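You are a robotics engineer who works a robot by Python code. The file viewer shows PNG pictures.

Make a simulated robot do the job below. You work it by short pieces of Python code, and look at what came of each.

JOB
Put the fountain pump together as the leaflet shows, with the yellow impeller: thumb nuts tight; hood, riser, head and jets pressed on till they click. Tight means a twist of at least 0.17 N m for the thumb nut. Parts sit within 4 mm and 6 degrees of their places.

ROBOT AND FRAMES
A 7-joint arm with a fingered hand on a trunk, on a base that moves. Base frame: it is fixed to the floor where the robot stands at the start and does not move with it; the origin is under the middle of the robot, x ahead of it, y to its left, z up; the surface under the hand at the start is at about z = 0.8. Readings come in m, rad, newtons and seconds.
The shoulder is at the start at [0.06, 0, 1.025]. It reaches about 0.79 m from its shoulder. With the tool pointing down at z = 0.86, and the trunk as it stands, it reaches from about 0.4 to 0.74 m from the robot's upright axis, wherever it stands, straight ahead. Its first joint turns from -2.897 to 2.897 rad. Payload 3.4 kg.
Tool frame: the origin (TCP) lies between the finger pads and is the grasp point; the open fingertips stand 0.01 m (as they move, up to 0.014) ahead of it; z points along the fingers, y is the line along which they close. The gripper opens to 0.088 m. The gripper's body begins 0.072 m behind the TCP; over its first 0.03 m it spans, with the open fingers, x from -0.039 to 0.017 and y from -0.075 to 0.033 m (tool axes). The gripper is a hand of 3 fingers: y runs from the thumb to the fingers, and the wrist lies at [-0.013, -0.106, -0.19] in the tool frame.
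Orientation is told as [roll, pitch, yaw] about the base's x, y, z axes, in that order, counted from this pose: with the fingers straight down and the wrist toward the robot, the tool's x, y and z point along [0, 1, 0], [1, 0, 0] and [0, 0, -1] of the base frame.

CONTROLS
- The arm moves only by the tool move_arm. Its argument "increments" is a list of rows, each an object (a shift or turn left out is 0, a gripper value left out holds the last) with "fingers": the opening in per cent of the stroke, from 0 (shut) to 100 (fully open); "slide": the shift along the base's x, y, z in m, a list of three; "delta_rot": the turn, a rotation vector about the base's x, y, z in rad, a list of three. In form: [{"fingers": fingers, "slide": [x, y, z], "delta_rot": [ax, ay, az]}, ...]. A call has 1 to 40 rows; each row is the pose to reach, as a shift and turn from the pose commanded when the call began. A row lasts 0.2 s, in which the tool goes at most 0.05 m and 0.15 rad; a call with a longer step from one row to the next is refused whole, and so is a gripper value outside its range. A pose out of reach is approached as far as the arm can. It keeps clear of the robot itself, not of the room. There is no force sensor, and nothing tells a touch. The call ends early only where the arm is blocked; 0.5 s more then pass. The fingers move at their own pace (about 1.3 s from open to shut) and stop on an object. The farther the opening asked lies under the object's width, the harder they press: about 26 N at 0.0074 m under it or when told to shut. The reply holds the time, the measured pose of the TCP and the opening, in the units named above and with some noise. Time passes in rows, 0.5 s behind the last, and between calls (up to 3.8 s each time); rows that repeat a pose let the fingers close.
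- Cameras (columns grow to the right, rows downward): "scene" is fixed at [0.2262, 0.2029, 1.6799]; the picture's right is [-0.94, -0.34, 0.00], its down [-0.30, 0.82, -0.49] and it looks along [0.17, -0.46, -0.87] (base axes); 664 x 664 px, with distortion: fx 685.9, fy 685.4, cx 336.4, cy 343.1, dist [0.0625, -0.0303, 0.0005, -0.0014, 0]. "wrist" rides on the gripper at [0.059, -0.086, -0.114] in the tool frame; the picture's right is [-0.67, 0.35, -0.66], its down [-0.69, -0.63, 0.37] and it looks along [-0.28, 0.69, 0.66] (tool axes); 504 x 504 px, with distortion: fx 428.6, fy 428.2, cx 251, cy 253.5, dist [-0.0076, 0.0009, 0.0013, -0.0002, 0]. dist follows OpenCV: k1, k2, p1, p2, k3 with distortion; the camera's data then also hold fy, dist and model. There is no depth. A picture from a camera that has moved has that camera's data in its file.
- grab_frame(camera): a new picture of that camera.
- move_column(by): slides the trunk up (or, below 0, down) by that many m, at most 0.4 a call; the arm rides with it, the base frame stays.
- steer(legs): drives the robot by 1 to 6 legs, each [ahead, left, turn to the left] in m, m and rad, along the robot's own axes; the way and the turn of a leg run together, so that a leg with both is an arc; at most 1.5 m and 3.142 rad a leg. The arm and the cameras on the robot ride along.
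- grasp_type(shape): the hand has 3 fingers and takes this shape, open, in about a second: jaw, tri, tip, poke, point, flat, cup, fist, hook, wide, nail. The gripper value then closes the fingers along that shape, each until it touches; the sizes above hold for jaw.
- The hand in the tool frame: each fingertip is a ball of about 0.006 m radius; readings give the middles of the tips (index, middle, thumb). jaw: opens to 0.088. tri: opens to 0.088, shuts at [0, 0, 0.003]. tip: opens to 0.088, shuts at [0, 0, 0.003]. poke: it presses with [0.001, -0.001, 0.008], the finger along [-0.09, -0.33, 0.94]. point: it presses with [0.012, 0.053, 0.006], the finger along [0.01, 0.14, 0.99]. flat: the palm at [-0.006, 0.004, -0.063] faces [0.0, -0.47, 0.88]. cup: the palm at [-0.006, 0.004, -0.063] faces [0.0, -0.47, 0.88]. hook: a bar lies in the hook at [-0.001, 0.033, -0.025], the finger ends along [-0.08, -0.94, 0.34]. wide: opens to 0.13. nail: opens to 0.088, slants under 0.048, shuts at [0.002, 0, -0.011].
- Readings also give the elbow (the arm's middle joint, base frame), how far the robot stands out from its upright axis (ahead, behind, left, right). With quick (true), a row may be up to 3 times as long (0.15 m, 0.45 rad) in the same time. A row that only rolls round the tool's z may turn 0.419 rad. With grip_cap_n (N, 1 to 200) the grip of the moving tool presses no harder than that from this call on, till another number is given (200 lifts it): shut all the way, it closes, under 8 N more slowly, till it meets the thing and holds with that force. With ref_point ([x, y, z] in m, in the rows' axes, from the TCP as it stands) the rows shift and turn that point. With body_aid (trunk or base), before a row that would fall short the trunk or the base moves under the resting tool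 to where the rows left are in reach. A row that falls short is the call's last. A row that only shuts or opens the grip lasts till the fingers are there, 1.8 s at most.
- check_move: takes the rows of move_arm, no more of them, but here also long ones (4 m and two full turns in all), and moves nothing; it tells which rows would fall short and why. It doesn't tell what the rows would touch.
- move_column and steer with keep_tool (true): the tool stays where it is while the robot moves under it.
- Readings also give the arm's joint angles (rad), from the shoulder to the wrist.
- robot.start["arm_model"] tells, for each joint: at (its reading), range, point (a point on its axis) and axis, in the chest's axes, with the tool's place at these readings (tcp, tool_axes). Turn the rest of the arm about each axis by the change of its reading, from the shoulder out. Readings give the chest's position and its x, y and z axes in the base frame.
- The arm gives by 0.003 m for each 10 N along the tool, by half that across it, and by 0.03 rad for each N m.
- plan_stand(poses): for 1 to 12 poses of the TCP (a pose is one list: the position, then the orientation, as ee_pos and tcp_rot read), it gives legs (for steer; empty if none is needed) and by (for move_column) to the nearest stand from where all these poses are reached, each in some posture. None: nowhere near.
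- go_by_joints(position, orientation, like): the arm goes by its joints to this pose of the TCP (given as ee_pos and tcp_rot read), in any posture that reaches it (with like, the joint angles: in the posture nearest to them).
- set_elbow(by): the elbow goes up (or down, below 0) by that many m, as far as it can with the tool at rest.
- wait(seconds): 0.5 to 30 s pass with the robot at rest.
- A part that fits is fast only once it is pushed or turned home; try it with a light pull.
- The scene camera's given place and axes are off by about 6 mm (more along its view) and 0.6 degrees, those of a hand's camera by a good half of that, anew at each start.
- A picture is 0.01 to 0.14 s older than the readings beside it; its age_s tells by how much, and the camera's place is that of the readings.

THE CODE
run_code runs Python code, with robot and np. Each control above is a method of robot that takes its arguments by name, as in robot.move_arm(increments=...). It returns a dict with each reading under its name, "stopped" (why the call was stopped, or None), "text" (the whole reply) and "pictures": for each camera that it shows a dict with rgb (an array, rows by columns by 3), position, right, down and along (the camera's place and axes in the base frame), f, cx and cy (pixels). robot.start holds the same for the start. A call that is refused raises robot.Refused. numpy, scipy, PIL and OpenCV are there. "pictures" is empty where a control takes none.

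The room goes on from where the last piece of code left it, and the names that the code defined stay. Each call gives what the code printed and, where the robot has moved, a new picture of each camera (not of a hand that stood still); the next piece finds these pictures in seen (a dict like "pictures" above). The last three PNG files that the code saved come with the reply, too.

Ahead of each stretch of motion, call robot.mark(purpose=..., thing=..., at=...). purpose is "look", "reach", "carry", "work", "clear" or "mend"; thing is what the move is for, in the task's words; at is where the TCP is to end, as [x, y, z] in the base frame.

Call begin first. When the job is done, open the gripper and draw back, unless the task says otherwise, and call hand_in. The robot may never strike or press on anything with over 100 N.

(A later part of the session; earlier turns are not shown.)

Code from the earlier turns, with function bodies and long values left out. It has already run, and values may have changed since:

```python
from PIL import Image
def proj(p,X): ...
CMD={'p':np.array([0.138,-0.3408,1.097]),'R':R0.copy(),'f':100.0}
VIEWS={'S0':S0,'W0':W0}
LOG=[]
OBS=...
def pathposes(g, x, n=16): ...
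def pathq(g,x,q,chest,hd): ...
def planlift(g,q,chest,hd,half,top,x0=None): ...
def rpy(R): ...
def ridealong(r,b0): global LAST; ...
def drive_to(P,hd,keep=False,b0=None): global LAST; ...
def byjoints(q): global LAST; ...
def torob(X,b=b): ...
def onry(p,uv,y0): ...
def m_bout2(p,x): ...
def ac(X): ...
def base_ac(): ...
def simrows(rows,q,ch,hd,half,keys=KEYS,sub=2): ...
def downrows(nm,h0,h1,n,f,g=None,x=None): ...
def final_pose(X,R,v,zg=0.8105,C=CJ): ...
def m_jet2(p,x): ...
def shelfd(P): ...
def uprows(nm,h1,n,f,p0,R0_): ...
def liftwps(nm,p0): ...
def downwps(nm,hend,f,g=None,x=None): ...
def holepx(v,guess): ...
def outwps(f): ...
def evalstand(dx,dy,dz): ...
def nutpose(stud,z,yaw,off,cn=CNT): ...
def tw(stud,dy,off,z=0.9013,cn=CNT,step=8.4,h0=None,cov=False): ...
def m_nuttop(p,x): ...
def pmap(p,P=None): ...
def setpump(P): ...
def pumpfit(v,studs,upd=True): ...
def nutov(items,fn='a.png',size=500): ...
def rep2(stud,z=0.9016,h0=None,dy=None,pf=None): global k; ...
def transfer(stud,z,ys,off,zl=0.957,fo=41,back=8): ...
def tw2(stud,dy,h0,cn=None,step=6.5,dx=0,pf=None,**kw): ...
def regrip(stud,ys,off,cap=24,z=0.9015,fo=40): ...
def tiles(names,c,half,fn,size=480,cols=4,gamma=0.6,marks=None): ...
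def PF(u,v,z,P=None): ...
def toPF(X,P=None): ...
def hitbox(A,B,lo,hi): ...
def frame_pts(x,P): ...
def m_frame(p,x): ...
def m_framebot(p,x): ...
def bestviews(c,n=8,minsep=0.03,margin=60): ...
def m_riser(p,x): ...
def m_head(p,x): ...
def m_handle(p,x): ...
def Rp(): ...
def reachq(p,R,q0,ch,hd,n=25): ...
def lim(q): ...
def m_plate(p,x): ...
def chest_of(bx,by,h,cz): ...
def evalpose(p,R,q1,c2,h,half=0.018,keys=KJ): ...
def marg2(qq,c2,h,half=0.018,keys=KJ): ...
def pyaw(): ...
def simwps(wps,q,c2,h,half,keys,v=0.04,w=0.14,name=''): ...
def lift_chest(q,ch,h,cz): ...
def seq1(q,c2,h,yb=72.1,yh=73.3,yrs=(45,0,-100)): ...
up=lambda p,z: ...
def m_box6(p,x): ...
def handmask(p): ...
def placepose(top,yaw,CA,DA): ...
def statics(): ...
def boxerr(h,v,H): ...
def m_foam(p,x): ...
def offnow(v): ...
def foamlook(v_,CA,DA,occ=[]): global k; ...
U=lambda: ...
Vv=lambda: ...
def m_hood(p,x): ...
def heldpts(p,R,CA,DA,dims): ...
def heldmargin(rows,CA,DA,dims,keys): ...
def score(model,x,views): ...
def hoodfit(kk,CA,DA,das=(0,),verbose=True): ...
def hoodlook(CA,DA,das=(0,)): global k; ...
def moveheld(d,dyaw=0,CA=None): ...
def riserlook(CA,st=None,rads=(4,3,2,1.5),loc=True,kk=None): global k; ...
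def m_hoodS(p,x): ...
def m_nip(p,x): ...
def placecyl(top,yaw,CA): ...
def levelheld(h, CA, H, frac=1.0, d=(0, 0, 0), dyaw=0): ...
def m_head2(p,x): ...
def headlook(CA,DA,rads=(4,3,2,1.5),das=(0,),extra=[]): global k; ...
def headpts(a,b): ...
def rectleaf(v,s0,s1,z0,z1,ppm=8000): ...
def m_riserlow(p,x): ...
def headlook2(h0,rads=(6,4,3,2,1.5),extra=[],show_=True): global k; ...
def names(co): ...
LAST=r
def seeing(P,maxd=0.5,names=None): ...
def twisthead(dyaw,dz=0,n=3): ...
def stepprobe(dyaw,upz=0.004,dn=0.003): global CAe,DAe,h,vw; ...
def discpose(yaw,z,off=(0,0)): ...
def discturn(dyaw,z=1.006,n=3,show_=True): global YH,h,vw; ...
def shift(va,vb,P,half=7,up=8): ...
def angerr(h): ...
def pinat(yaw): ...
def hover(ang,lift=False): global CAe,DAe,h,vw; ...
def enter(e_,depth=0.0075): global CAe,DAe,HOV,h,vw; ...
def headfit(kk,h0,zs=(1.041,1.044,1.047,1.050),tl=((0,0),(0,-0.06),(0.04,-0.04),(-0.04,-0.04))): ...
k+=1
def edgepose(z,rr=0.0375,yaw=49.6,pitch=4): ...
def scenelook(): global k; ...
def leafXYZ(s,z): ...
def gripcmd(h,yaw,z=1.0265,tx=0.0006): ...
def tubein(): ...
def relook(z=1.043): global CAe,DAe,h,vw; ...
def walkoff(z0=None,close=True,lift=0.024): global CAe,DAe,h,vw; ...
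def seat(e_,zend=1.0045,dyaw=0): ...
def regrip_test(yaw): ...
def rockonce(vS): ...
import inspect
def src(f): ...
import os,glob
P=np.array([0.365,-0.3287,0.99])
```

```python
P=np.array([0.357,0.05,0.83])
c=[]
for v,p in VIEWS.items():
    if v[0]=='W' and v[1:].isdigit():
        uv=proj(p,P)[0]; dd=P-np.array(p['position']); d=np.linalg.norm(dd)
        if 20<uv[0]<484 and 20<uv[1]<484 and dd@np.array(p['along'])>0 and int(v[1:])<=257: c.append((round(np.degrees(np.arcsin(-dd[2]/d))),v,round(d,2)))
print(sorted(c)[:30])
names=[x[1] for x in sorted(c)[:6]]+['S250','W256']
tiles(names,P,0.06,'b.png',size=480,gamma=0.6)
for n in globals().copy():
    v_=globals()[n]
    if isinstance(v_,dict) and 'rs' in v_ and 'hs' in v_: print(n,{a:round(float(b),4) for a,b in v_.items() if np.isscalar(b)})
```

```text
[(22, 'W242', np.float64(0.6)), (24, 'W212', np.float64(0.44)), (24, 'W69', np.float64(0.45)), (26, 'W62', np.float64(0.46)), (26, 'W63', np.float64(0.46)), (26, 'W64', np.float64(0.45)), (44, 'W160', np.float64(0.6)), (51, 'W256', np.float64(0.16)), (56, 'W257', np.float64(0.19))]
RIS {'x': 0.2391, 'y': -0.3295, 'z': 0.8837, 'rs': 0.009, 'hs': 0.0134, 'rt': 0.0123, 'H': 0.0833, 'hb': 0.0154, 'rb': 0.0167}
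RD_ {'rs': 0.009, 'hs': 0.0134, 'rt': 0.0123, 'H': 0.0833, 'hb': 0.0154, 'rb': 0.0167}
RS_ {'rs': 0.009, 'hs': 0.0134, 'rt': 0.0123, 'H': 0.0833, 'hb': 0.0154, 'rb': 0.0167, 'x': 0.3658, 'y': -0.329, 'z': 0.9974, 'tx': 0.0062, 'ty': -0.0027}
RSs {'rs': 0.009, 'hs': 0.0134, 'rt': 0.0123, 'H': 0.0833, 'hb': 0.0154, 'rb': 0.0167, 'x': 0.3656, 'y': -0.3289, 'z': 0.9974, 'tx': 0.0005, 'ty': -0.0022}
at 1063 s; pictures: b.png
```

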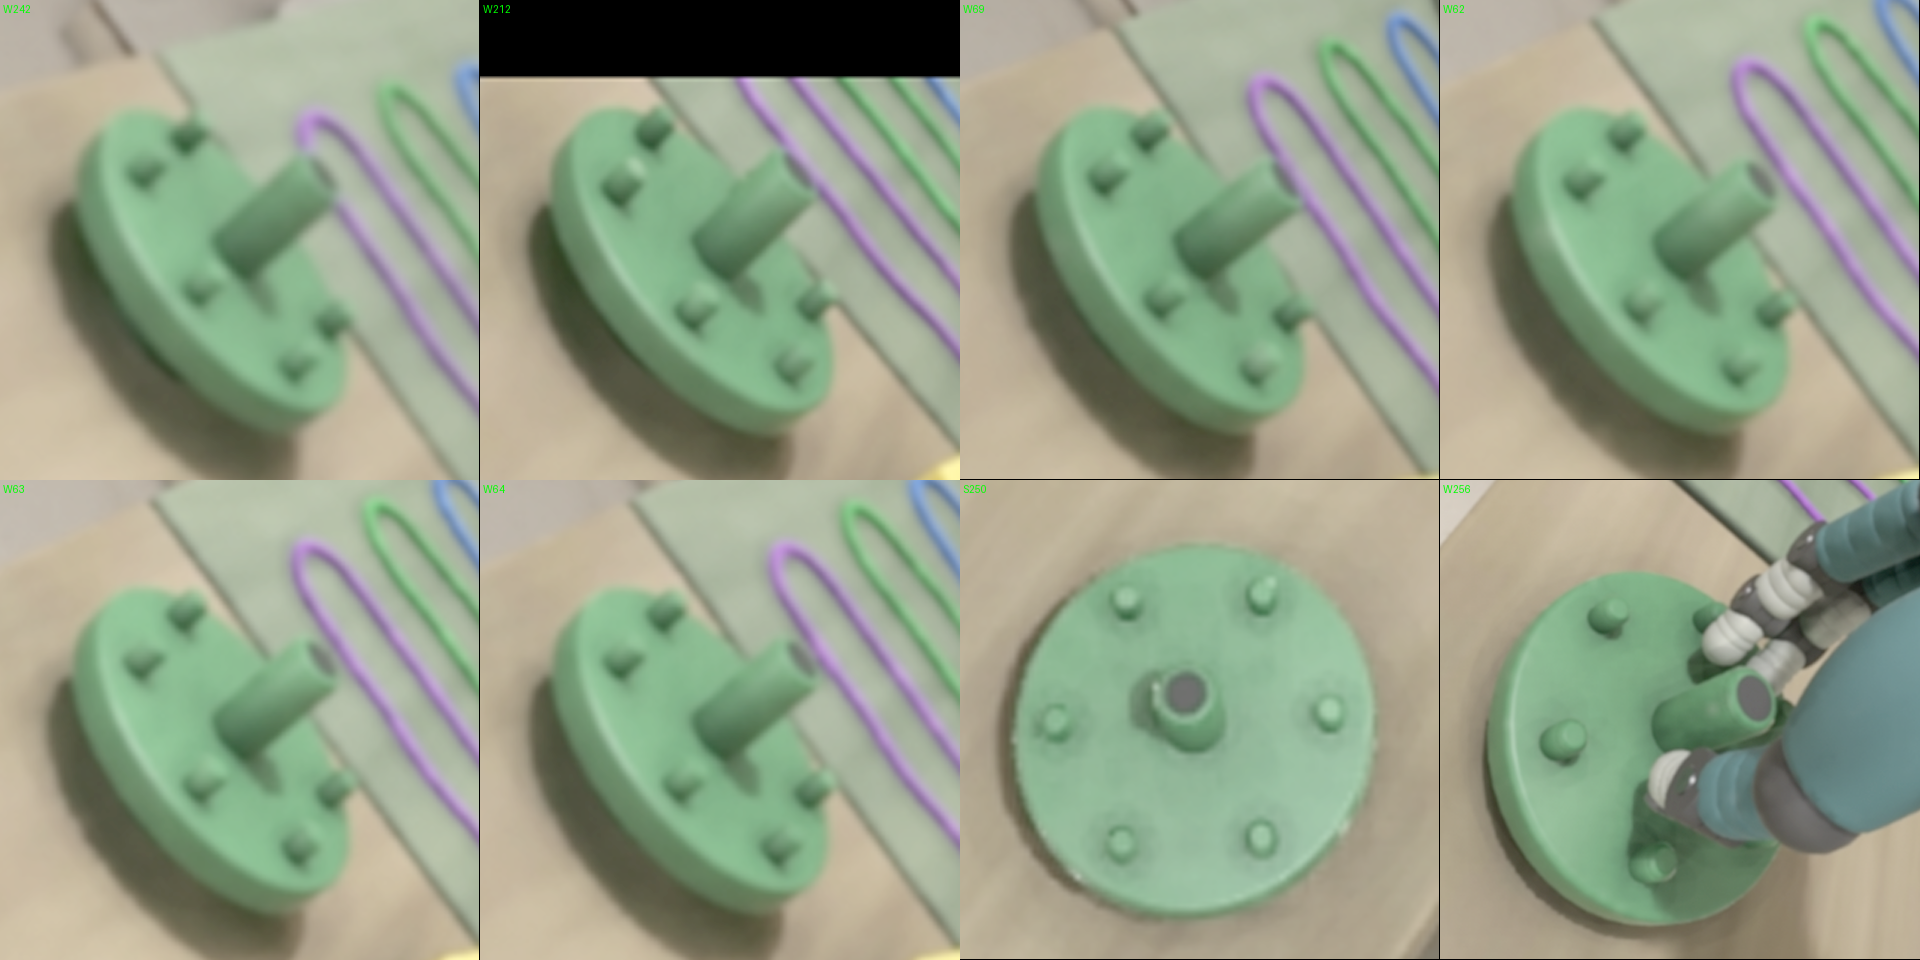

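```python
for i,(r,c,w) in enumerate(LOG):
    if i>=250:
        p=np.array(r['ee_pos']); print(i,r['t'],'cmd',np.round(c['p'],4),'d mm',np.round(1000*(p-c['p']),1),'yaw',round(np.degrees(r['tcp_rot'][2])),'rp',np.round(np.degrees(r['tcp_rot'][:2]),1),'f',c['f'],'w',r['gripper_width'])
```

```text
6 rp [ 0.6 -0.9] f 0.0 w 0.0092
267 922.5 cmd [ 0.3667 -0.3279  1.03  ] d mm [-1.6  3.4  3.2] yaw 5 rp [ 0.1 -1.7] f 0 w 0.0092
268 924.0 cmd [ 0.3654 -0.3267  1.029 ] d mm [-2.6  2.2  2.9] yaw 5 rp [ 0.1 -1.7] f 0 w 0.0098
269 925.1 cmd [ 0.3651 -0.3281  1.03  ] d mm [-1.2  2.7  3.2] yaw 5 rp [ 0.2 -1.5] f 0 w 0.009
270 926.2 cmd [ 0.3646 -0.3276  1.0255] d mm [-3.   2.5  5.4] yaw 5 rp [-0.1 -1.8] f 0 w 0.0095
271 927.3 cmd [ 0.3658 -0.3276  1.0205] d mm [-1.6  2.1  8.6] yaw 5 rp [-0.1 -2.1] f 0 w 0.0099
272 928.7 cmd [ 0.3653 -0.3276  1.0345] d mm [-1.8  0.8 -3.9] yaw 5 rp [ 0.2 -1.4] f 0 w 0.0101
273 930.6 cmd [ 0.3655 -0.3272  1.02  ] d mm [-1.8  2.1  8.6] yaw 7 rp [-0.2 -1.9] f 0 w 0.0091
274 933.2 cmd [ 0.366  -0.3282  1.009 ] d mm [-3.4  3.7 11. ] yaw 11 rp [-0.1 -1.7] f 14 w 0.0157
275 934.4 cmd [ 0.3668 -0.3287  1.0052] d mm [-3.2  4.3 12.8] yaw 11 rp [ 0.1 -1.7] f 14 w 0.0152
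276 935.4 cmd [ 0.3662 -0.3283  1.0235] d mm [-3.2  2.7 -1.7] yaw 11 rp [ 0.2 -1.2] f 0 w 0.0128
277 936.2 cmd [ 0.3662 -0.3283  1.0277] d mm [-0.2  3.6 -4.2] yaw 11 rp [ 0.2 -1.2] f 0 w 0.0117
278 937.0 cmd [ 0.3662 -0.3293  1.0277] d mm [-1.3  3.6  0.1] yaw 11 rp [ 0.  -1.4] f 29 w 0.0151
279 939.5 cmd [ 0.3675 -0.3299  0.9995] d mm [-1.9  3.7 19.7] yaw 11 rp [-0.5 -0.6] f 20 w 0.018
280 941.3 cmd [ 0.3662 -0.3295  1.0235] d mm [-1.   2.1  1.1] yaw 11 rp [-0.2  0.1] f 0 w 0.0134
281 942.3 cmd [ 0.3662 -0.3311  1.0273] d mm [-2.5  3.6 -1. ] yaw 11 rp [-0.2  0.1] f 0 w 0.0103
282 943.0 cmd [ 0.367  -0.3331  1.0293] d mm [-1.4  3.9 -3. ] yaw 11 rp [-0.2  0.2] f 0 w 0.0101
283 944.7 cmd [ 0.366 -0.331  1.03 ] d mm [-0.9  1.9 -1.2] yaw 11 rp [-0.2  0.1] f 0 w 0.0101
284 947.8 cmd [ 0.3655 -0.3305  1.0365] d mm [-1.   1.7  0.8] yaw 11 rp [-0.2  0.1] f 0 w 0.0079
285 949.4 cmd [ 0.365 -0.329  1.059] d mm [-0.5  3.6  0.9] yaw 11 rp [-0.2  0.1] f 0 w 0.0089
286 950.6 cmd [ 0.3653 -0.3294  1.0412] d mm [-2.5  3.4 -0.2] yaw 13 rp [-2.8 -1.9] f 0.0 w 0.0079
287 952.6 cmd [ 0.3664 -0.3293  1.0312] d mm [-1.9  2.4  3.3] yaw 13 rp [-2.8 -1.9] f 0 w 0.0073
288 953.6 cmd [ 0.3661 -0.3294  1.0327] d mm [-1.3  2.6  1.7] yaw 23 rp [-2.6 -1.8] f 0 w 0.0072
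289 954.5 cmd [ 0.366  -0.3295  1.0327] d mm [-1.4  1.9 -0.4] yaw 35 rp [-2.6 -1.9] f 0 w 0.0077
290 955.3 cmd [ 0.366  -0.3295  1.0297] d mm [-2.5  2.   2.5] yaw 35 rp [-2.6 -1.9] f 0 w 0.0077
291 956.3 cmd [ 0.3659 -0.3296  1.0307] d mm [-2.   1.4  2.2] yaw 45 rp [-2.8 -1.5] f 0 w 0.0078
292 957.5 cmd [ 0.3658 -0.3298  1.0307] d mm [-2.4  1.4  1.9] yaw 55 rp [-2.6 -1.6] f 0 w 0.0088
293 958.7 cmd [ 0.3659 -0.33    1.0307] d mm [-2.   1.3  2.5] yaw 65 rp [-2.8 -1.8] f 0 w 0.0088
294 959.8 cmd [ 0.3659 -0.3301  1.0312] d mm [-2.1  1.6  1.3] yaw 74 rp [-2.5 -1.6] f 0 w 0.0088
295 962.4 cmd [ 0.3655 -0.3294  1.005 ] d mm [-2.   3.3 14.2] yaw 75 rp [-0.5  0.4] f 28 w 0.0264
296 963.6 cmd [ 0.3656 -0.3293  1.006 ] d mm [-2.1  3.  12.5] yaw 66 rp [-0.4 -0.1] f 28 w 0.0248
297 964.6 cmd [ 0.3657 -0.3291  1.006 ] d mm [-3.1  2.9 12.8] yaw 57 rp [-0.3 -0.2] f 28 w 0.0234
298 965.5 cmd [ 0.3658 -0.329   1.006 ] d mm [-3.   2.7 12.8] yaw 49 rp [-0.5 -0.1] f 28 w 0.0232
299 966.8 cmd [ 0.3659 -0.3289  1.006 ] d mm [-2.3  2.4 13. ] yaw 35 rp [-0.8 -0.4] f 28 w 0.0228
300 968.1 cmd [ 0.3661 -0.3288  1.006 ] d mm [-2.3  2.7 13.2] yaw 21 rp [-0.7 -0.4] f 28 w 0.0227
301 969.3 cmd [ 0.3664 -0.3287  1.006 ] d mm [-1.4  1.5 12. ] yaw 7 rp [-0.9 -0.5] f 28 w 0.0221
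302 970.8 cmd [ 0.3666 -0.3287  1.006 ] d mm [-2.5  0.3 13.7] yaw -7 rp [-0.7 -0.7] f 28 w 0.0216
303 972.0 cmd [ 0.3669 -0.3288  1.006 ] d mm [-1.6  0.4 13.4] yaw -21 rp [-0.2 -0.8] f 28 w 0.0215
304 973.0 cmd [ 0.3671 -0.3289  1.006 ] d mm [-1.3  0.8 13.3] yaw -35 rp [-0.2 -0.7] f 28 w 0.0221
305 974.2 cmd [ 0.3672 -0.329   1.006 ] d mm [-1.8  1.  12.2] yaw -47 rp [-0.1 -1. ] f 28 w 0.0222
306 978.2 cmd [ 0.366  -0.3289  1.0255] d mm [-1.   2.1 -0.4] yaw 10 rp [-0.2 -0.2] f 0 w 0.0089
307 979.1 cmd [ 0.367  -0.3315  1.0255] d mm [-2.3  2.8 -0.1] yaw 10 rp [-0.2 -0.2] f 0 w 0.009
308 980.0 cmd [ 0.3678 -0.3335  1.0255] d mm [-3.1  3.4  1.2] yaw 10 rp [-0.1 -0.1] f 0 w 0.0095
309 981.3 cmd [ 0.3666 -0.3305  1.0255] d mm [-2.7  3.6  0.1] yaw 10 rp [-0.3 -0.2] f 22 w 0.0181
310 985.9 cmd [ 0.3652 -0.3277  1.0375] d mm [-1.9  2.8  0. ] yaw 10 rp [-0.3 -0.3] f 0 w 0.0066
311 987.2 cmd [ 0.366 -0.329  1.052] d mm [-3.6  2.5 -1.6] yaw 10 rp [-0.2 -0.1] f 0 w 0.0081
312 988.3 cmd [ 0.3664 -0.3265  1.0434] d mm [-2.8  1.8  1.6] yaw 22 rp [-0.4 -2.8] f 0.0 w 0.0081
313 989.7 cmd [ 0.3651 -0.3271  1.032 ] d mm [-3.3  1.   3.7] yaw 22 rp [-1.  -2.9] f 0 w 0.0082
314 991.6 cmd [ 0.3646 -0.3274  1.0425] d mm [-1.9  1.8  0.3] yaw 33 rp [-1.2 -2.6] f 0 w 0.0081
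315 993.2 cmd [ 0.3648 -0.3273  1.0311] d mm [-2.6  1.8  2.5] yaw 33 rp [-0.2 -2.6] f 0 w 0.0084
316 995.0 cmd [ 0.3644 -0.3276  1.0416] d mm [-3.2  0.9 -0.1] yaw 44 rp [ 0.  -2.6] f 0 w 0.0084
317 996.4 cmd [ 0.3649 -0.3263  1.0318] d mm [-1.8  1.1  2.4] yaw 44 rp [-1.3 -2.4] f 0 w 0.0088
318 998.4 cmd [ 0.3644 -0.3268  1.0423] d mm [-1.4  0.6 -0.2] yaw 55 rp [-1.6 -2.8] f 0 w 0.0088
319 999.9 cmd [ 0.3618 -0.3271  1.0317] d mm [-2.4  2.3  2.1] yaw 55 rp [-1.7 -3.6] f 0 w 0.0087
320 1001.6 cmd [ 0.3616 -0.3275  1.0422] d mm [-2.   1.9 -0.6] yaw 63 rp [-1.5 -3.5] f 0 w 0.0086
321 1003.1 cmd [ 0.364  -0.3281  1.0321] d mm [-2.4  1.3  2.6] yaw 62 rp [-0.3 -2.8] f 0 w 0.0091
322 1005.4 cmd [ 0.3637 -0.3286  1.0431] d mm [-1.8  2.3  2. ] yaw 74 rp [-0.2 -3. ] f 0 w 0.0093
323 1008.2 cmd [ 0.3636 -0.3305  1.003 ] d mm [-2.8  3.1 15.6] yaw 71 rp [-0.2  0. ] f 0 w 0.0128
324 1009.2 cmd [ 0.3632 -0.3296  1.0195] d mm [-1.6  1.7  1.2] yaw 71 rp [0.3 0.2] f 0 w 0.0111
325 1010.1 cmd [ 0.364  -0.3342  1.0195] d mm [-2.   5.1  2.4] yaw 71 rp [ 0.4 -0.1] f 0 w 0.0085
326 1011.5 cmd [ 0.3638 -0.3324  1.0245] d mm [-2.5  5.3 -0.6] yaw 71 rp [0.5 0.1] f 0 w 0.0082
327 1016.8 cmd [ 0.364  -0.3274  1.038 ] d mm [-1.3  1.4 -3.1] yaw 48 rp [0.1 0. ] f 0 w 0.0037
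328 1018.4 cmd [ 0.3647 -0.3287  1.064 ] d mm [-2.2  3.3  0.7] yaw 48 rp [0. 0.] f 0 w 0.0
329 1020.0 cmd [ 0.3706 -0.3365  1.028 ] d mm [-1.   0.7  0.4] yaw 48 rp [ 0.  -0.1] f 30 w 0.0257
330 1022.3 cmd [ 0.3657 -0.3299  1.032 ] d mm [-2.2  0.8 -1.3] yaw 48 rp [-0.1  0.1] f 0 w 0.0082
331 1025.2 cmd [ 0.3651 -0.3294  1.04  ] d mm [-2.8  2.3  0.2] yaw 49 rp [-0.1  0. ] f 0 w 0.0068
332 1026.7 cmd [ 0.3663 -0.3293  1.066 ] d mm [-2.2  2.7  1.6] yaw 49 rp [0. 0.] f 0 w 0.0085
333 1028.3 cmd [ 0.3674 -0.3313  1.0416] d mm [-1.5  1.7 -0.5] yaw 39 rp [-2.9 -1.2] f 0.0 w 0.0076
334 1032.0 cmd [ 0.3672 -0.3313  0.997 ] d mm [-1.   2.7 24.2] yaw 39 rp [-0.7 -0.1] f 0 w 0.0085
335 1035.0 cmd [ 0.371  -0.3212  1.0207] d mm [-2.2  3.5  0.4] yaw 49 rp [0.3 3.8] f 50 w 0.043
336 1035.4 cmd [ 0.371  -0.3212  1.0167] d mm [-2.4  3.7  3.5] yaw 50 rp [0.3 3.7] f 50 w 0.0439
337 1036.2 cmd [ 0.371  -0.3212  1.0227] d mm [-2.5  4.1  0.5] yaw 50 rp [0.3 3.9] f 50 w 0.0445
338 1037.5 cmd [ 0.3672 -0.3299  1.0265] d mm [-2.2  1.9  1.6] yaw 40 rp [0.2 0.1] f 26 w 0.0259
339 1042.7 cmd [ 0.3667 -0.3319  1.0404] d mm [-1.1  2.6  1.1] yaw 40 rp [0.1 0.1] f 0 w 0.0063
340 1044.2 cmd [ 0.3668 -0.3307  1.0644] d mm [-3.4  0.7 -0.4] yaw 40 rp [0.2 0.1] f 0 w 0.0078
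341 1045.4 cmd [ 0.367  -0.33    1.0468] d mm [-1.6  1.8 -1.2] yaw 47 rp [-3.3 -2.1] f 0.0 w 0.0074
342 1048.1 cmd [ 0.3677 -0.3316  1.0045] d mm [-2.5  1.2 15.2] yaw 47 rp [-0.1  0.4] f 0 w 0.0082
343 1051.6 cmd [ 0.3638 -0.3329  1.0291] d mm [-0.1  3.1 -3.7] yaw 32 rp [ 0.5 -0.1] f 0 w 0.0073
344 1053.3 cmd [ 0.3638 -0.3334  1.0296] d mm [-0.7  3.5 -1.5] yaw 32 rp [ 0.4 -0.2] f 0 w 0.0077
345 1057.0 cmd [ 0.3665 -0.3319  1.0387] d mm [-3.2  2.1 -1.5] yaw 32 rp [ 0.5 -0.1] f 0 w 0.0065
346 1058.4 cmd [ 0.3667 -0.3307  1.0587] d mm [-4.1  1.2 -1.8] yaw 32 rp [ 0.5 -0.1] f 0 w 0.0067
347 1060.3 cmd [ 0.3673 -0.3301  1.0433] d mm [-2.5  1.  -1.9] yaw 51 rp [ 0.6 -1.7] f 0.0 w 0.0075
348 1063.0 cmd [ 0.3673 -0.3312  1.0045] d mm [-2.2  2.4 14.4] yaw 47 rp [-0.1  0.3] f 0 w 0.0099
at 1063 s; pictures: none, as the robot has not moved
```

```python
for i,(r,c,w) in enumerate(LOG):
    if 243<=i<=267:
        p=np.array(r['ee_pos']); print(i,r['t'],'cmd',np.round(c['p'],4),'d mm',np.round(1000*(p-c['p']),1),'yaw',round(np.degrees(r['tcp_rot'][2])),'rp',np.round(np.degrees(r['tcp_rot'][:2]),1),'f',c['f'],'w',r['gripper_width'])
for v in ['W252','W253','W254','W255','W258','W259','W260','W261','W262','W263','W264','W265','W266']:
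    print(v,VIEWS[v]['rd']['t'],VIEWS[v]['rd']['ee_pos'])
```

```text
243 880.2 cmd [ 0.5562 -0.0836  0.84  ] d mm [-0.2  2.4  1.7] yaw 73 rp [-0.2  0.1] f 32.0 w 0.0287
244 882.2 cmd [ 0.5557 -0.0851  0.8328] d mm [-1.5  2.4  3.5] yaw 73 rp [-0.3  0. ] f 0 w 0.0083
245 883.2 cmd [ 0.5517 -0.0881  0.86  ] d mm [0.9 2.3 1.1] yaw 73 rp [-0.3  0.1] f 0.0 w 0.0048
246 887.2 cmd [ 0.3457 -0.4229  0.9409] d mm [-0.6  0.3 -0.2] yaw 85 rp [1.  0.1] f 0.0 w 0.0044
247 889.3 cmd [ 0.3452 -0.4209  0.9074] d mm [-2.1  1.3  0.4] yaw 71 rp [-3.9 -2.9] f 0.0 w 0.0031
248 890.8 cmd [ 0.3449 -0.4196  0.9077] d mm [-0.8  1.4 -0.4] yaw 81 rp [-8.3  0.5] f 0.0 w 0.005
249 892.1 cmd [ 0.3445 -0.4185  0.905 ] d mm [-1.4  0.6  0. ] yaw 78 rp [-8.4 -4.2] f 0.0 w 0.0051
250 893.5 cmd [ 0.346  -0.4188  0.894 ] d mm [-1.6  1.7  0. ] yaw 79 rp [-8.4 -4.2] f 0 w 0.0054
251 894.7 cmd [ 0.3458 -0.418   0.8835] d mm [-2.3  0.3  0.8] yaw 79 rp [-8.4 -4. ] f 0 w 0.0069
252 896.0 cmd [ 0.3457 -0.4177  0.877 ] d mm [-2.7 -0.2  6.8] yaw 80 rp [-8.6 -3.4] f 0 w 0.007
253 896.9 cmd [ 0.3457 -0.4177  0.8883] d mm [-0.8  1.2 -3.8] yaw 80 rp [-8.2 -4. ] f 0 w 0.0067
254 897.8 cmd [ 0.3457 -0.4177  0.887 ] d mm [-2.1  2.2 -0.3] yaw 80 rp [-8.3 -4.1] f 32 w 0.0164
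255 900.6 cmd [ 0.2399 -0.3287  0.849 ] d mm [0.2 2.7 0.9] yaw 38 rp [ 0.2 -0.2] f 44.0 w 0.0393
256 902.4 cmd [ 0.239  -0.3294  0.849 ] d mm [-0.6  0.8  0.3] yaw 38 rp [ 0.1 -0.1] f 0 w 0.0165
257 903.4 cmd [ 0.241  -0.3294  0.885 ] d mm [-1.   1.7  0. ] yaw 35 rp [ 0.  -0.1] f 0.0 w 0.0167
258 905.9 cmd [ 0.3685 -0.3281  0.9824] d mm [-1.7  3.5  0.8] yaw 2 rp [ 2.1 -0.5] f 0.0 w 0.0175
259 907.4 cmd [ 0.3679 -0.3274  0.9664] d mm [-0.5  1.   0.2] yaw 2 rp [ 1.  -0.9] f 0 w 0.0167
260 908.8 cmd [ 0.3681 -0.3267  0.9564] d mm [-2.2  1.9  5.4] yaw 2 rp [ 0.9 -1. ] f 0 w 0.0162
261 909.7 cmd [ 0.3681 -0.3267  0.9653] d mm [-1.6  1.4 -1.9] yaw 2 rp [ 1.1 -0.8] f 0 w 0.0152
262 910.6 cmd [ 0.3681 -0.3267  0.964 ] d mm [-1.8  1.1  0.3] yaw 2 rp [ 1.  -0.9] f 46 w 0.0247
263 914.3 cmd [0.3596 0.0501 0.8455] d mm [-2.4  0.3  0.5] yaw 68 rp [0.1 0.2] f 31.0 w 0.0261
264 916.2 cmd [0.3594 0.0502 0.8425] d mm [-1.9  1.4  1.1] yaw 68 rp [0.1 0.2] f 0 w 0.0098
265 917.5 cmd [0.3604 0.0452 0.875 ] d mm [-3.   1.8  0.1] yaw 67 rp [0.  0.2] f 0.0 w 0.0094
266 921.1 cmd [ 0.3667 -0.3284  1.0451] d mm [-2.3  3.1  0.9] yaw 6 rp [ 0.6 -0.9] f 0.0 w 0.0092
267 922.5 cmd [ 0.3667 -0.3279  1.03  ] d mm [-1.6  3.4  3.2] yaw 5 rp [ 0.1 -1.7] f 0 w 0.0092
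W252 905.9 [0.3668, -0.3246, 0.9832]
W253 907.4 [0.3674, -0.3264, 0.9666]
W254 908.8 [0.3659, -0.3248, 0.9618]
W255 909.7 [0.3665, -0.3253, 0.9634]
W258 921.1 [0.3644, -0.3253, 1.046]
W259 922.5 [0.3651, -0.3245, 1.0332]
W260 924.0 [0.3628, -0.3245, 1.0319]
W261 925.1 [0.3639, -0.3254, 1.0332]
W262 926.2 [0.3616, -0.3251, 1.0309]
W263 927.3 [0.3642, -0.3255, 1.0291]
W264 928.7 [0.3635, -0.3268, 1.0306]
W265 930.6 [0.3637, -0.3251, 1.0286]
W266 933.2 [0.3626, -0.3245, 1.02]
at 1063 s; pictures: none, as the robot has not moved
```

```python
a=Image.fromarray(robot.start['pictures']['scene']['rgb']).resize((996,996),Image.LANCZOS); b=Image.fromarray(VIEWS['S336']['rgb'].astype(np.uint8)).resize((996,996),Image.LANCZOS)
o=Image.new('RGB',(1992,996)); o.paste(a,(0,0)); o.paste(b,(996,0)); o.save('b.png')
```

```text
at 1063 s; pictures: b.png
```

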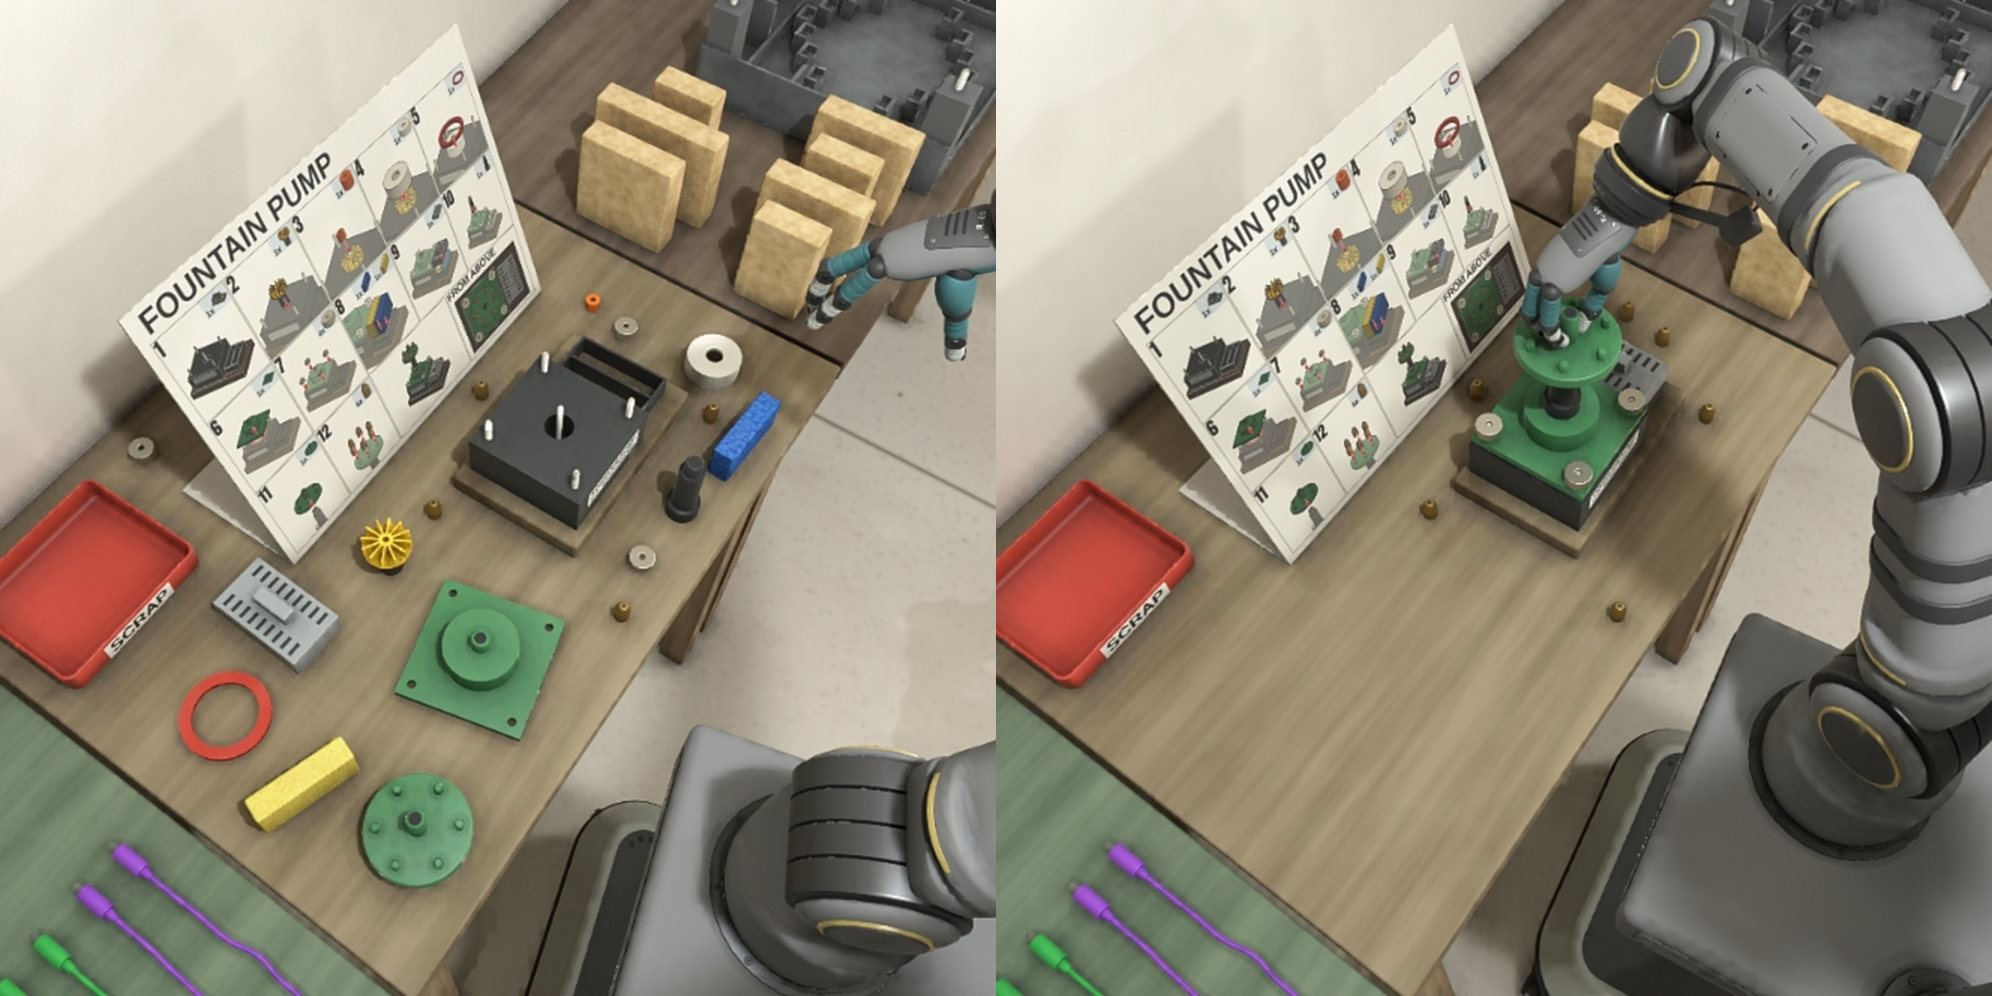

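```python
robot.mark(purpose='work',thing='head (light pull check)',at=[0.365,-0.329,1.029])
s_=regrip_test(32)
print(s_)
```

```text
pull F -4.0 [[0.005, 0.0129, 0.0043], [-0.0098, 0.0084, 0.0032], [-0.0004, -0.0091, 0.0027]]
W337 leaf 90 edges 56 med 0.34 corr [-0.1  0.9  1.6 -0.9  1.5 -1.2] sd [0.18 0.16 0.08] tool [ 0.3637 -0.3317  1.0261] tool-cmd mm [-0.3  1.3 -3. ] deg [ 0.39  0.24 -0.02]
score 158 in tool [  1.5   2.  -14.7] angle err 24.4
top err mm [-1.38 -0.17] z 1.0408 | bottom err mm [-1.18  0.03] z 0.9848 tilt deg [-0.2 -0.2]
tube in tool [1.3 2.1]
tube top shift (array([0.31, 0.12]), 0.934) tilt [-0.2 -0.2]
0.33241540277189324
at 1066 s; pictures: scene, wrist, a.png
```

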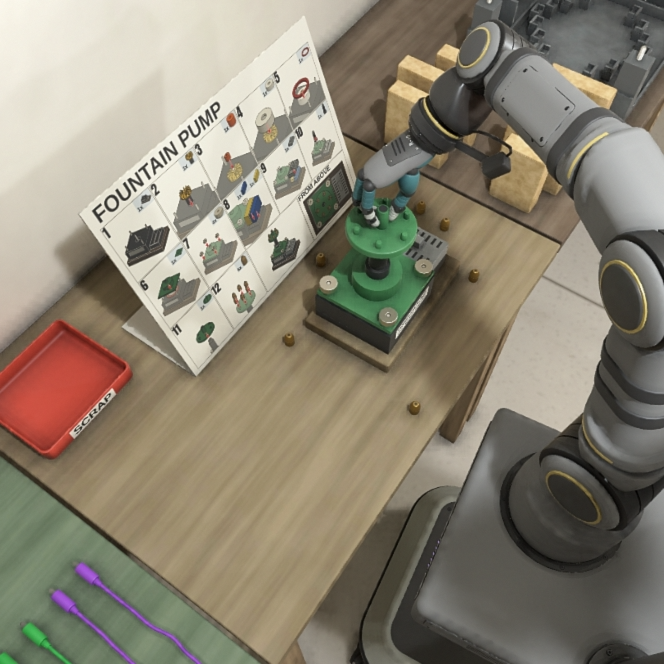

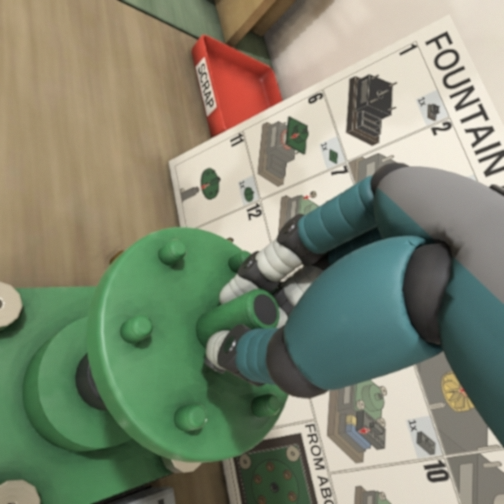

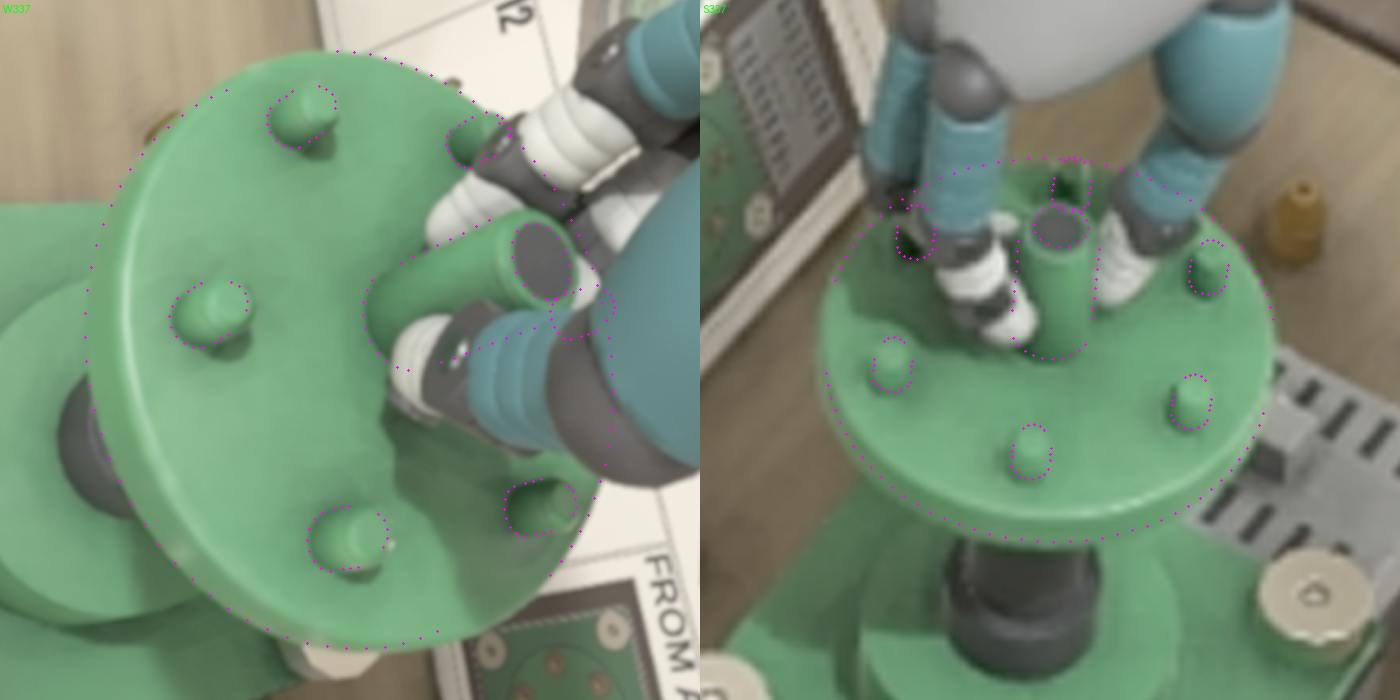

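```python
s_=rockonce('S336'); print(s_)
```

```text
pull F -5.7 [[0.005, 0.0129, 0.0043], [-0.009, 0.008, 0.0033], [-0.0004, -0.0091, 0.0027]]
W338 leaf 90 edges 55 med 0.32 corr [ 0.3  0.4  0.6 -1.1  0.1 -0.6] sd [0.18 0.15 0.08] tool [ 0.3646 -0.3326  1.0273] tool-cmd mm [ 0.8  0.9 -2.3] deg [0.33 0.19 0.03]
score 144 in tool [  1.6   1.4 -14.2] angle err 24.46
top err mm [-1.03 -1.24] z 1.0416 | bottom err mm [-1.17  0.05] z 0.9856 tilt deg [ 0.1 -1.3]
tube in tool [1.9 1.6]
tube top shift (array([ 0.38, -0.94]), 0.913)
1.013903348450926
at 1068 s; pictures: scene, wrist, a.png
```

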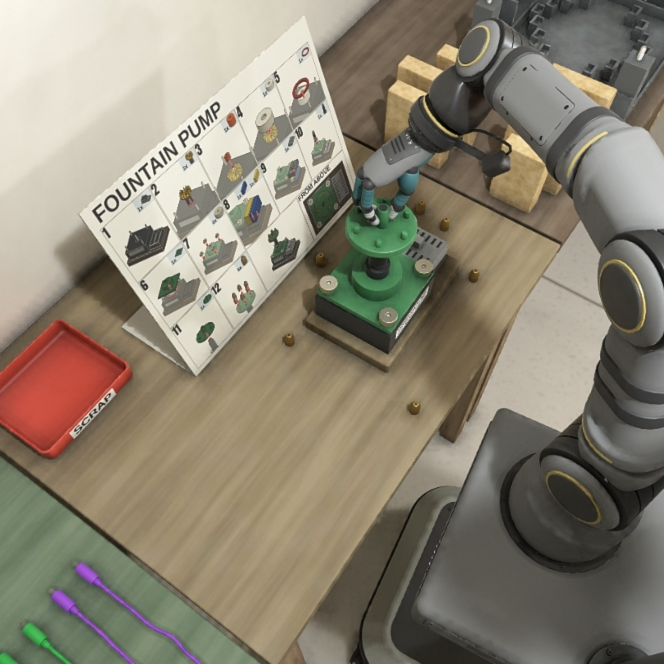

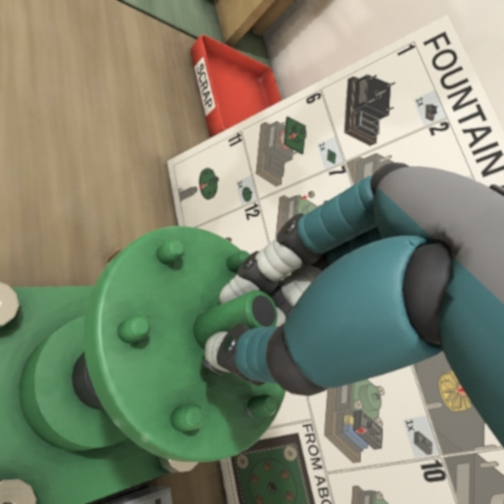

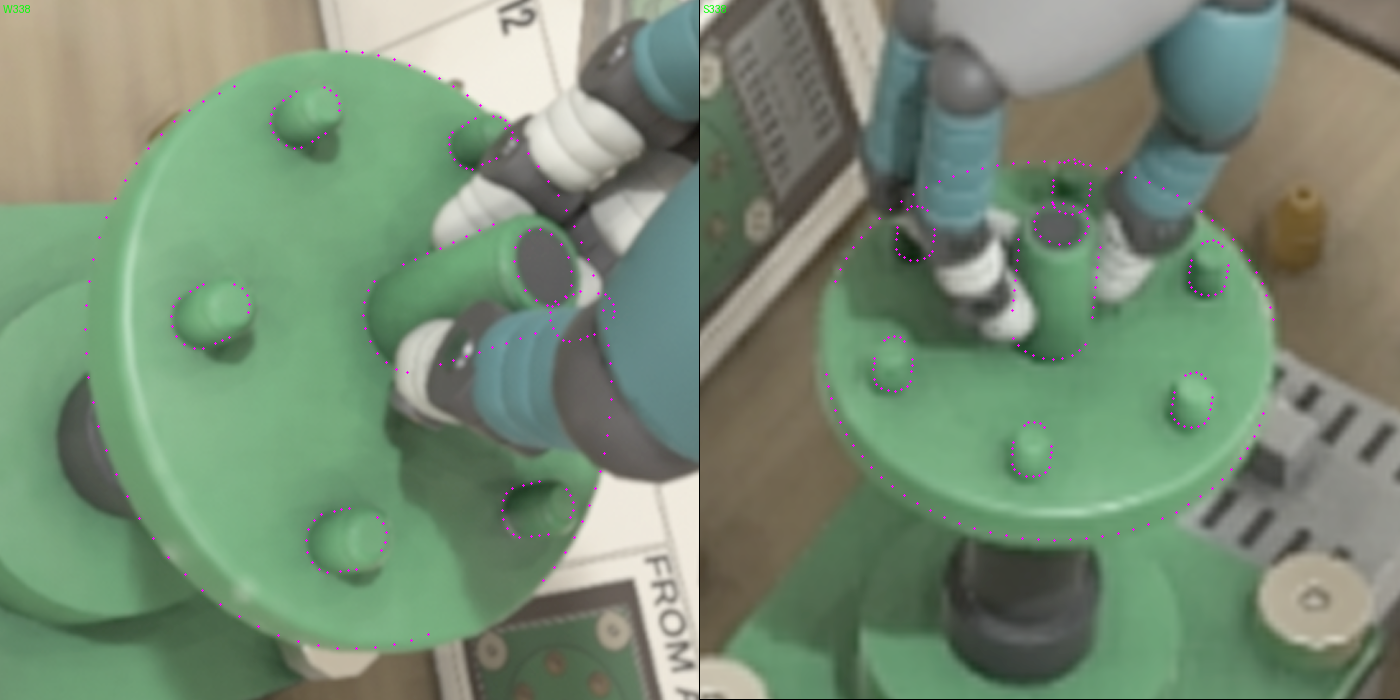

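```python
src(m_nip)
for n in globals().copy():
    v_=globals()[n]
    if isinstance(v_,dict) and n not in('VIEWS','OBS','CAL','LAST','CMD') and any(a in v_ for a in ('rn','hn','rnip')): print(n,{a:round(float(b),4) for a,b in v_.items() if np.isscalar(b)})
P=np.array([0.365,-0.3287,0.92]); c=[]
for v,p in VIEWS.items():
    if v[0]=='W' and v[1:].isdigit() and 100<int(v[1:])<=252:
        uv=proj(p,P)[0]; dd=P-np.array(p['position']); d=np.linalg.norm(dd)
        if 30<uv[0]<300 and 30<uv[1]<474 and dd@np.array(p['along'])>0: c.append((round(d,3),round(np.degrees(np.arcsin(-dd[2]/d))),v))
print(sorted(c)[:12]); print(sorted(c,key=lambda x:x[1])[:12])
tiles([x[2] for x in sorted(c)[:3]]+[x[2] for x in sorted(c,key=lambda x:x[1])[:2]]+['W252','W253','W254'],P,0.03,'b.png',size=480,gamma=0.6)
```

```text
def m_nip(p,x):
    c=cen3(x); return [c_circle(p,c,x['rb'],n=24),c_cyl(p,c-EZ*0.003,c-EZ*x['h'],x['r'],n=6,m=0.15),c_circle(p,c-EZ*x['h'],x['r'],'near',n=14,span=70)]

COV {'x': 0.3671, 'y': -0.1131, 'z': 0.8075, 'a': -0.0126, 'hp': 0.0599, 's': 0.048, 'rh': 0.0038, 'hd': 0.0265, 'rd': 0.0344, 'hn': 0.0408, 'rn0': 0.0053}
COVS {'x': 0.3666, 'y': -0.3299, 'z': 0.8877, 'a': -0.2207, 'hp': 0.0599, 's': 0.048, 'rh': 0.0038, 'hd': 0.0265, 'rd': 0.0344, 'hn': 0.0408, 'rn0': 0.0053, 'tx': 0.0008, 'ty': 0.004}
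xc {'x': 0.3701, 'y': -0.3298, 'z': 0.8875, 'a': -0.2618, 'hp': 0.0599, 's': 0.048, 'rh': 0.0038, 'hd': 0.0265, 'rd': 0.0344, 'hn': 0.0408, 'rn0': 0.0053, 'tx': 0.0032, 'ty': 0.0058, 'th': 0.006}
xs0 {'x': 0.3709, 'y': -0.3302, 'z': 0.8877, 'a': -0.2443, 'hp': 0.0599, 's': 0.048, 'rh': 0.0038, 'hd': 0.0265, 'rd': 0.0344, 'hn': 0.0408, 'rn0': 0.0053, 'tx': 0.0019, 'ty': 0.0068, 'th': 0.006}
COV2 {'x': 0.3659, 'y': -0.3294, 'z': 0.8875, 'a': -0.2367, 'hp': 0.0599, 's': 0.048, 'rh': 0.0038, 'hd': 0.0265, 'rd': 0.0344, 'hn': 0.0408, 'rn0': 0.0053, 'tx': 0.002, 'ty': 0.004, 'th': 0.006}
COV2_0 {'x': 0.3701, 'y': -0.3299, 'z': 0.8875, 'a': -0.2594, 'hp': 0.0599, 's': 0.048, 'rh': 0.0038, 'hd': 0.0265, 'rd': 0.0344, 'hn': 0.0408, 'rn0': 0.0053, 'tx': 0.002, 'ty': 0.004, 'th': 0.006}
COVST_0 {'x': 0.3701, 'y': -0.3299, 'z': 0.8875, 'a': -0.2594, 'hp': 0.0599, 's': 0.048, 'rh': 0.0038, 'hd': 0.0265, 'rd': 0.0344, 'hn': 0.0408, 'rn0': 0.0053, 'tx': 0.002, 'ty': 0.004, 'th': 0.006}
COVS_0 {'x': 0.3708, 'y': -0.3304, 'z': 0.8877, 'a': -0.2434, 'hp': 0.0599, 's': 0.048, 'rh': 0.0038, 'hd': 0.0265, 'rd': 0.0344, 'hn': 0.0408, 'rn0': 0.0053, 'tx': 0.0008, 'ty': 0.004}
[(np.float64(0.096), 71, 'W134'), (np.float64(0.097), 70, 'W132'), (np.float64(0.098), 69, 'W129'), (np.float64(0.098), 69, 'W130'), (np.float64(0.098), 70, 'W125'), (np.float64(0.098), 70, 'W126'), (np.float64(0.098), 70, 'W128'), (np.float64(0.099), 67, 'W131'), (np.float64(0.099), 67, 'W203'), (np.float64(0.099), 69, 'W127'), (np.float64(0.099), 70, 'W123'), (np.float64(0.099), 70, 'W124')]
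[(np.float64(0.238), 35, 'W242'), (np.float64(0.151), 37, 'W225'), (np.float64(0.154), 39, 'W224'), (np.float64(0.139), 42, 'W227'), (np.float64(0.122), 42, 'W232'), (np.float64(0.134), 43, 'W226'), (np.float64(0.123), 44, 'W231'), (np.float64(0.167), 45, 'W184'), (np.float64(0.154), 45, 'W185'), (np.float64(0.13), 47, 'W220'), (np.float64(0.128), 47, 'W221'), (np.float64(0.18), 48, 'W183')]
at 1068 s; pictures: b.png
```

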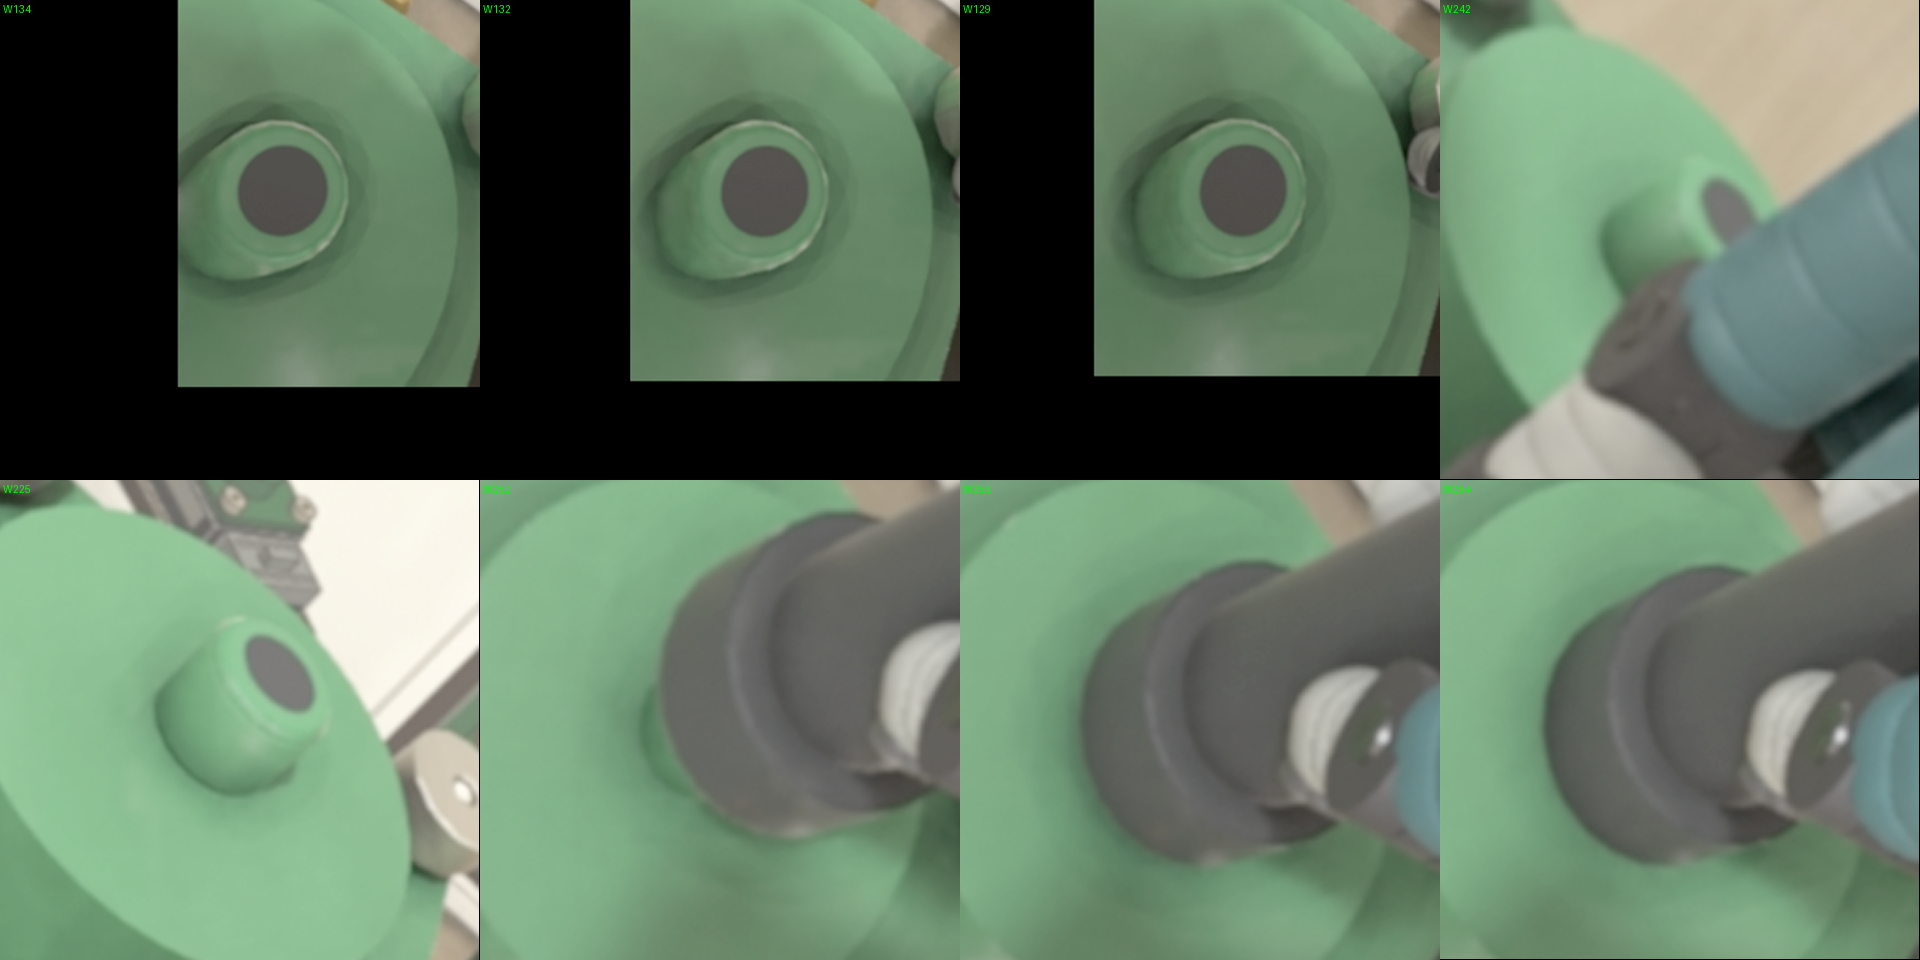

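```python
robot.mark(purpose='mend',thing='head (not clicked: lift clear)',at=[0.365,-0.329,1.058])
ok=walkoff(close=False,lift=0.02); print(ok, CMD['p'], tubein())
```

```text
walk F 0.5 [[0.006, 0.0121, 0.0043], [-0.0094, 0.0072, 0.004], [-0.0004, -0.0091, 0.0027]]
W339 leaf 90 edges 65 med 0.29 corr [-0.1  1.4  1.4 -1.6  0.6 -0.6] sd [0.2  0.16 0.08] tool [ 0.3659 -0.3295  1.0581] tool-cmd mm [-0.8  1.2 -1.2] deg [ 0.26  0.2  -0.07]
score 158 in tool [  1.5   1.5 -14.2] [-0.024  0.029 -0.999] da 79.0 angle err -26.54 tips [[7.3, 10.5, 3.8], [-9.1, 6.6, 2.7], [0.0, -10.1, 3.5]]
top err mm [1.25 1.57] z 1.0723 | bottom err mm [-1.05  2.08] z 1.0163 tilt deg [ 2.4 -0.5]
True [ 0.3667 -0.3307  1.0593] [1.9 1. ]
at 1073 s; pictures: scene, wrist, a.png
```

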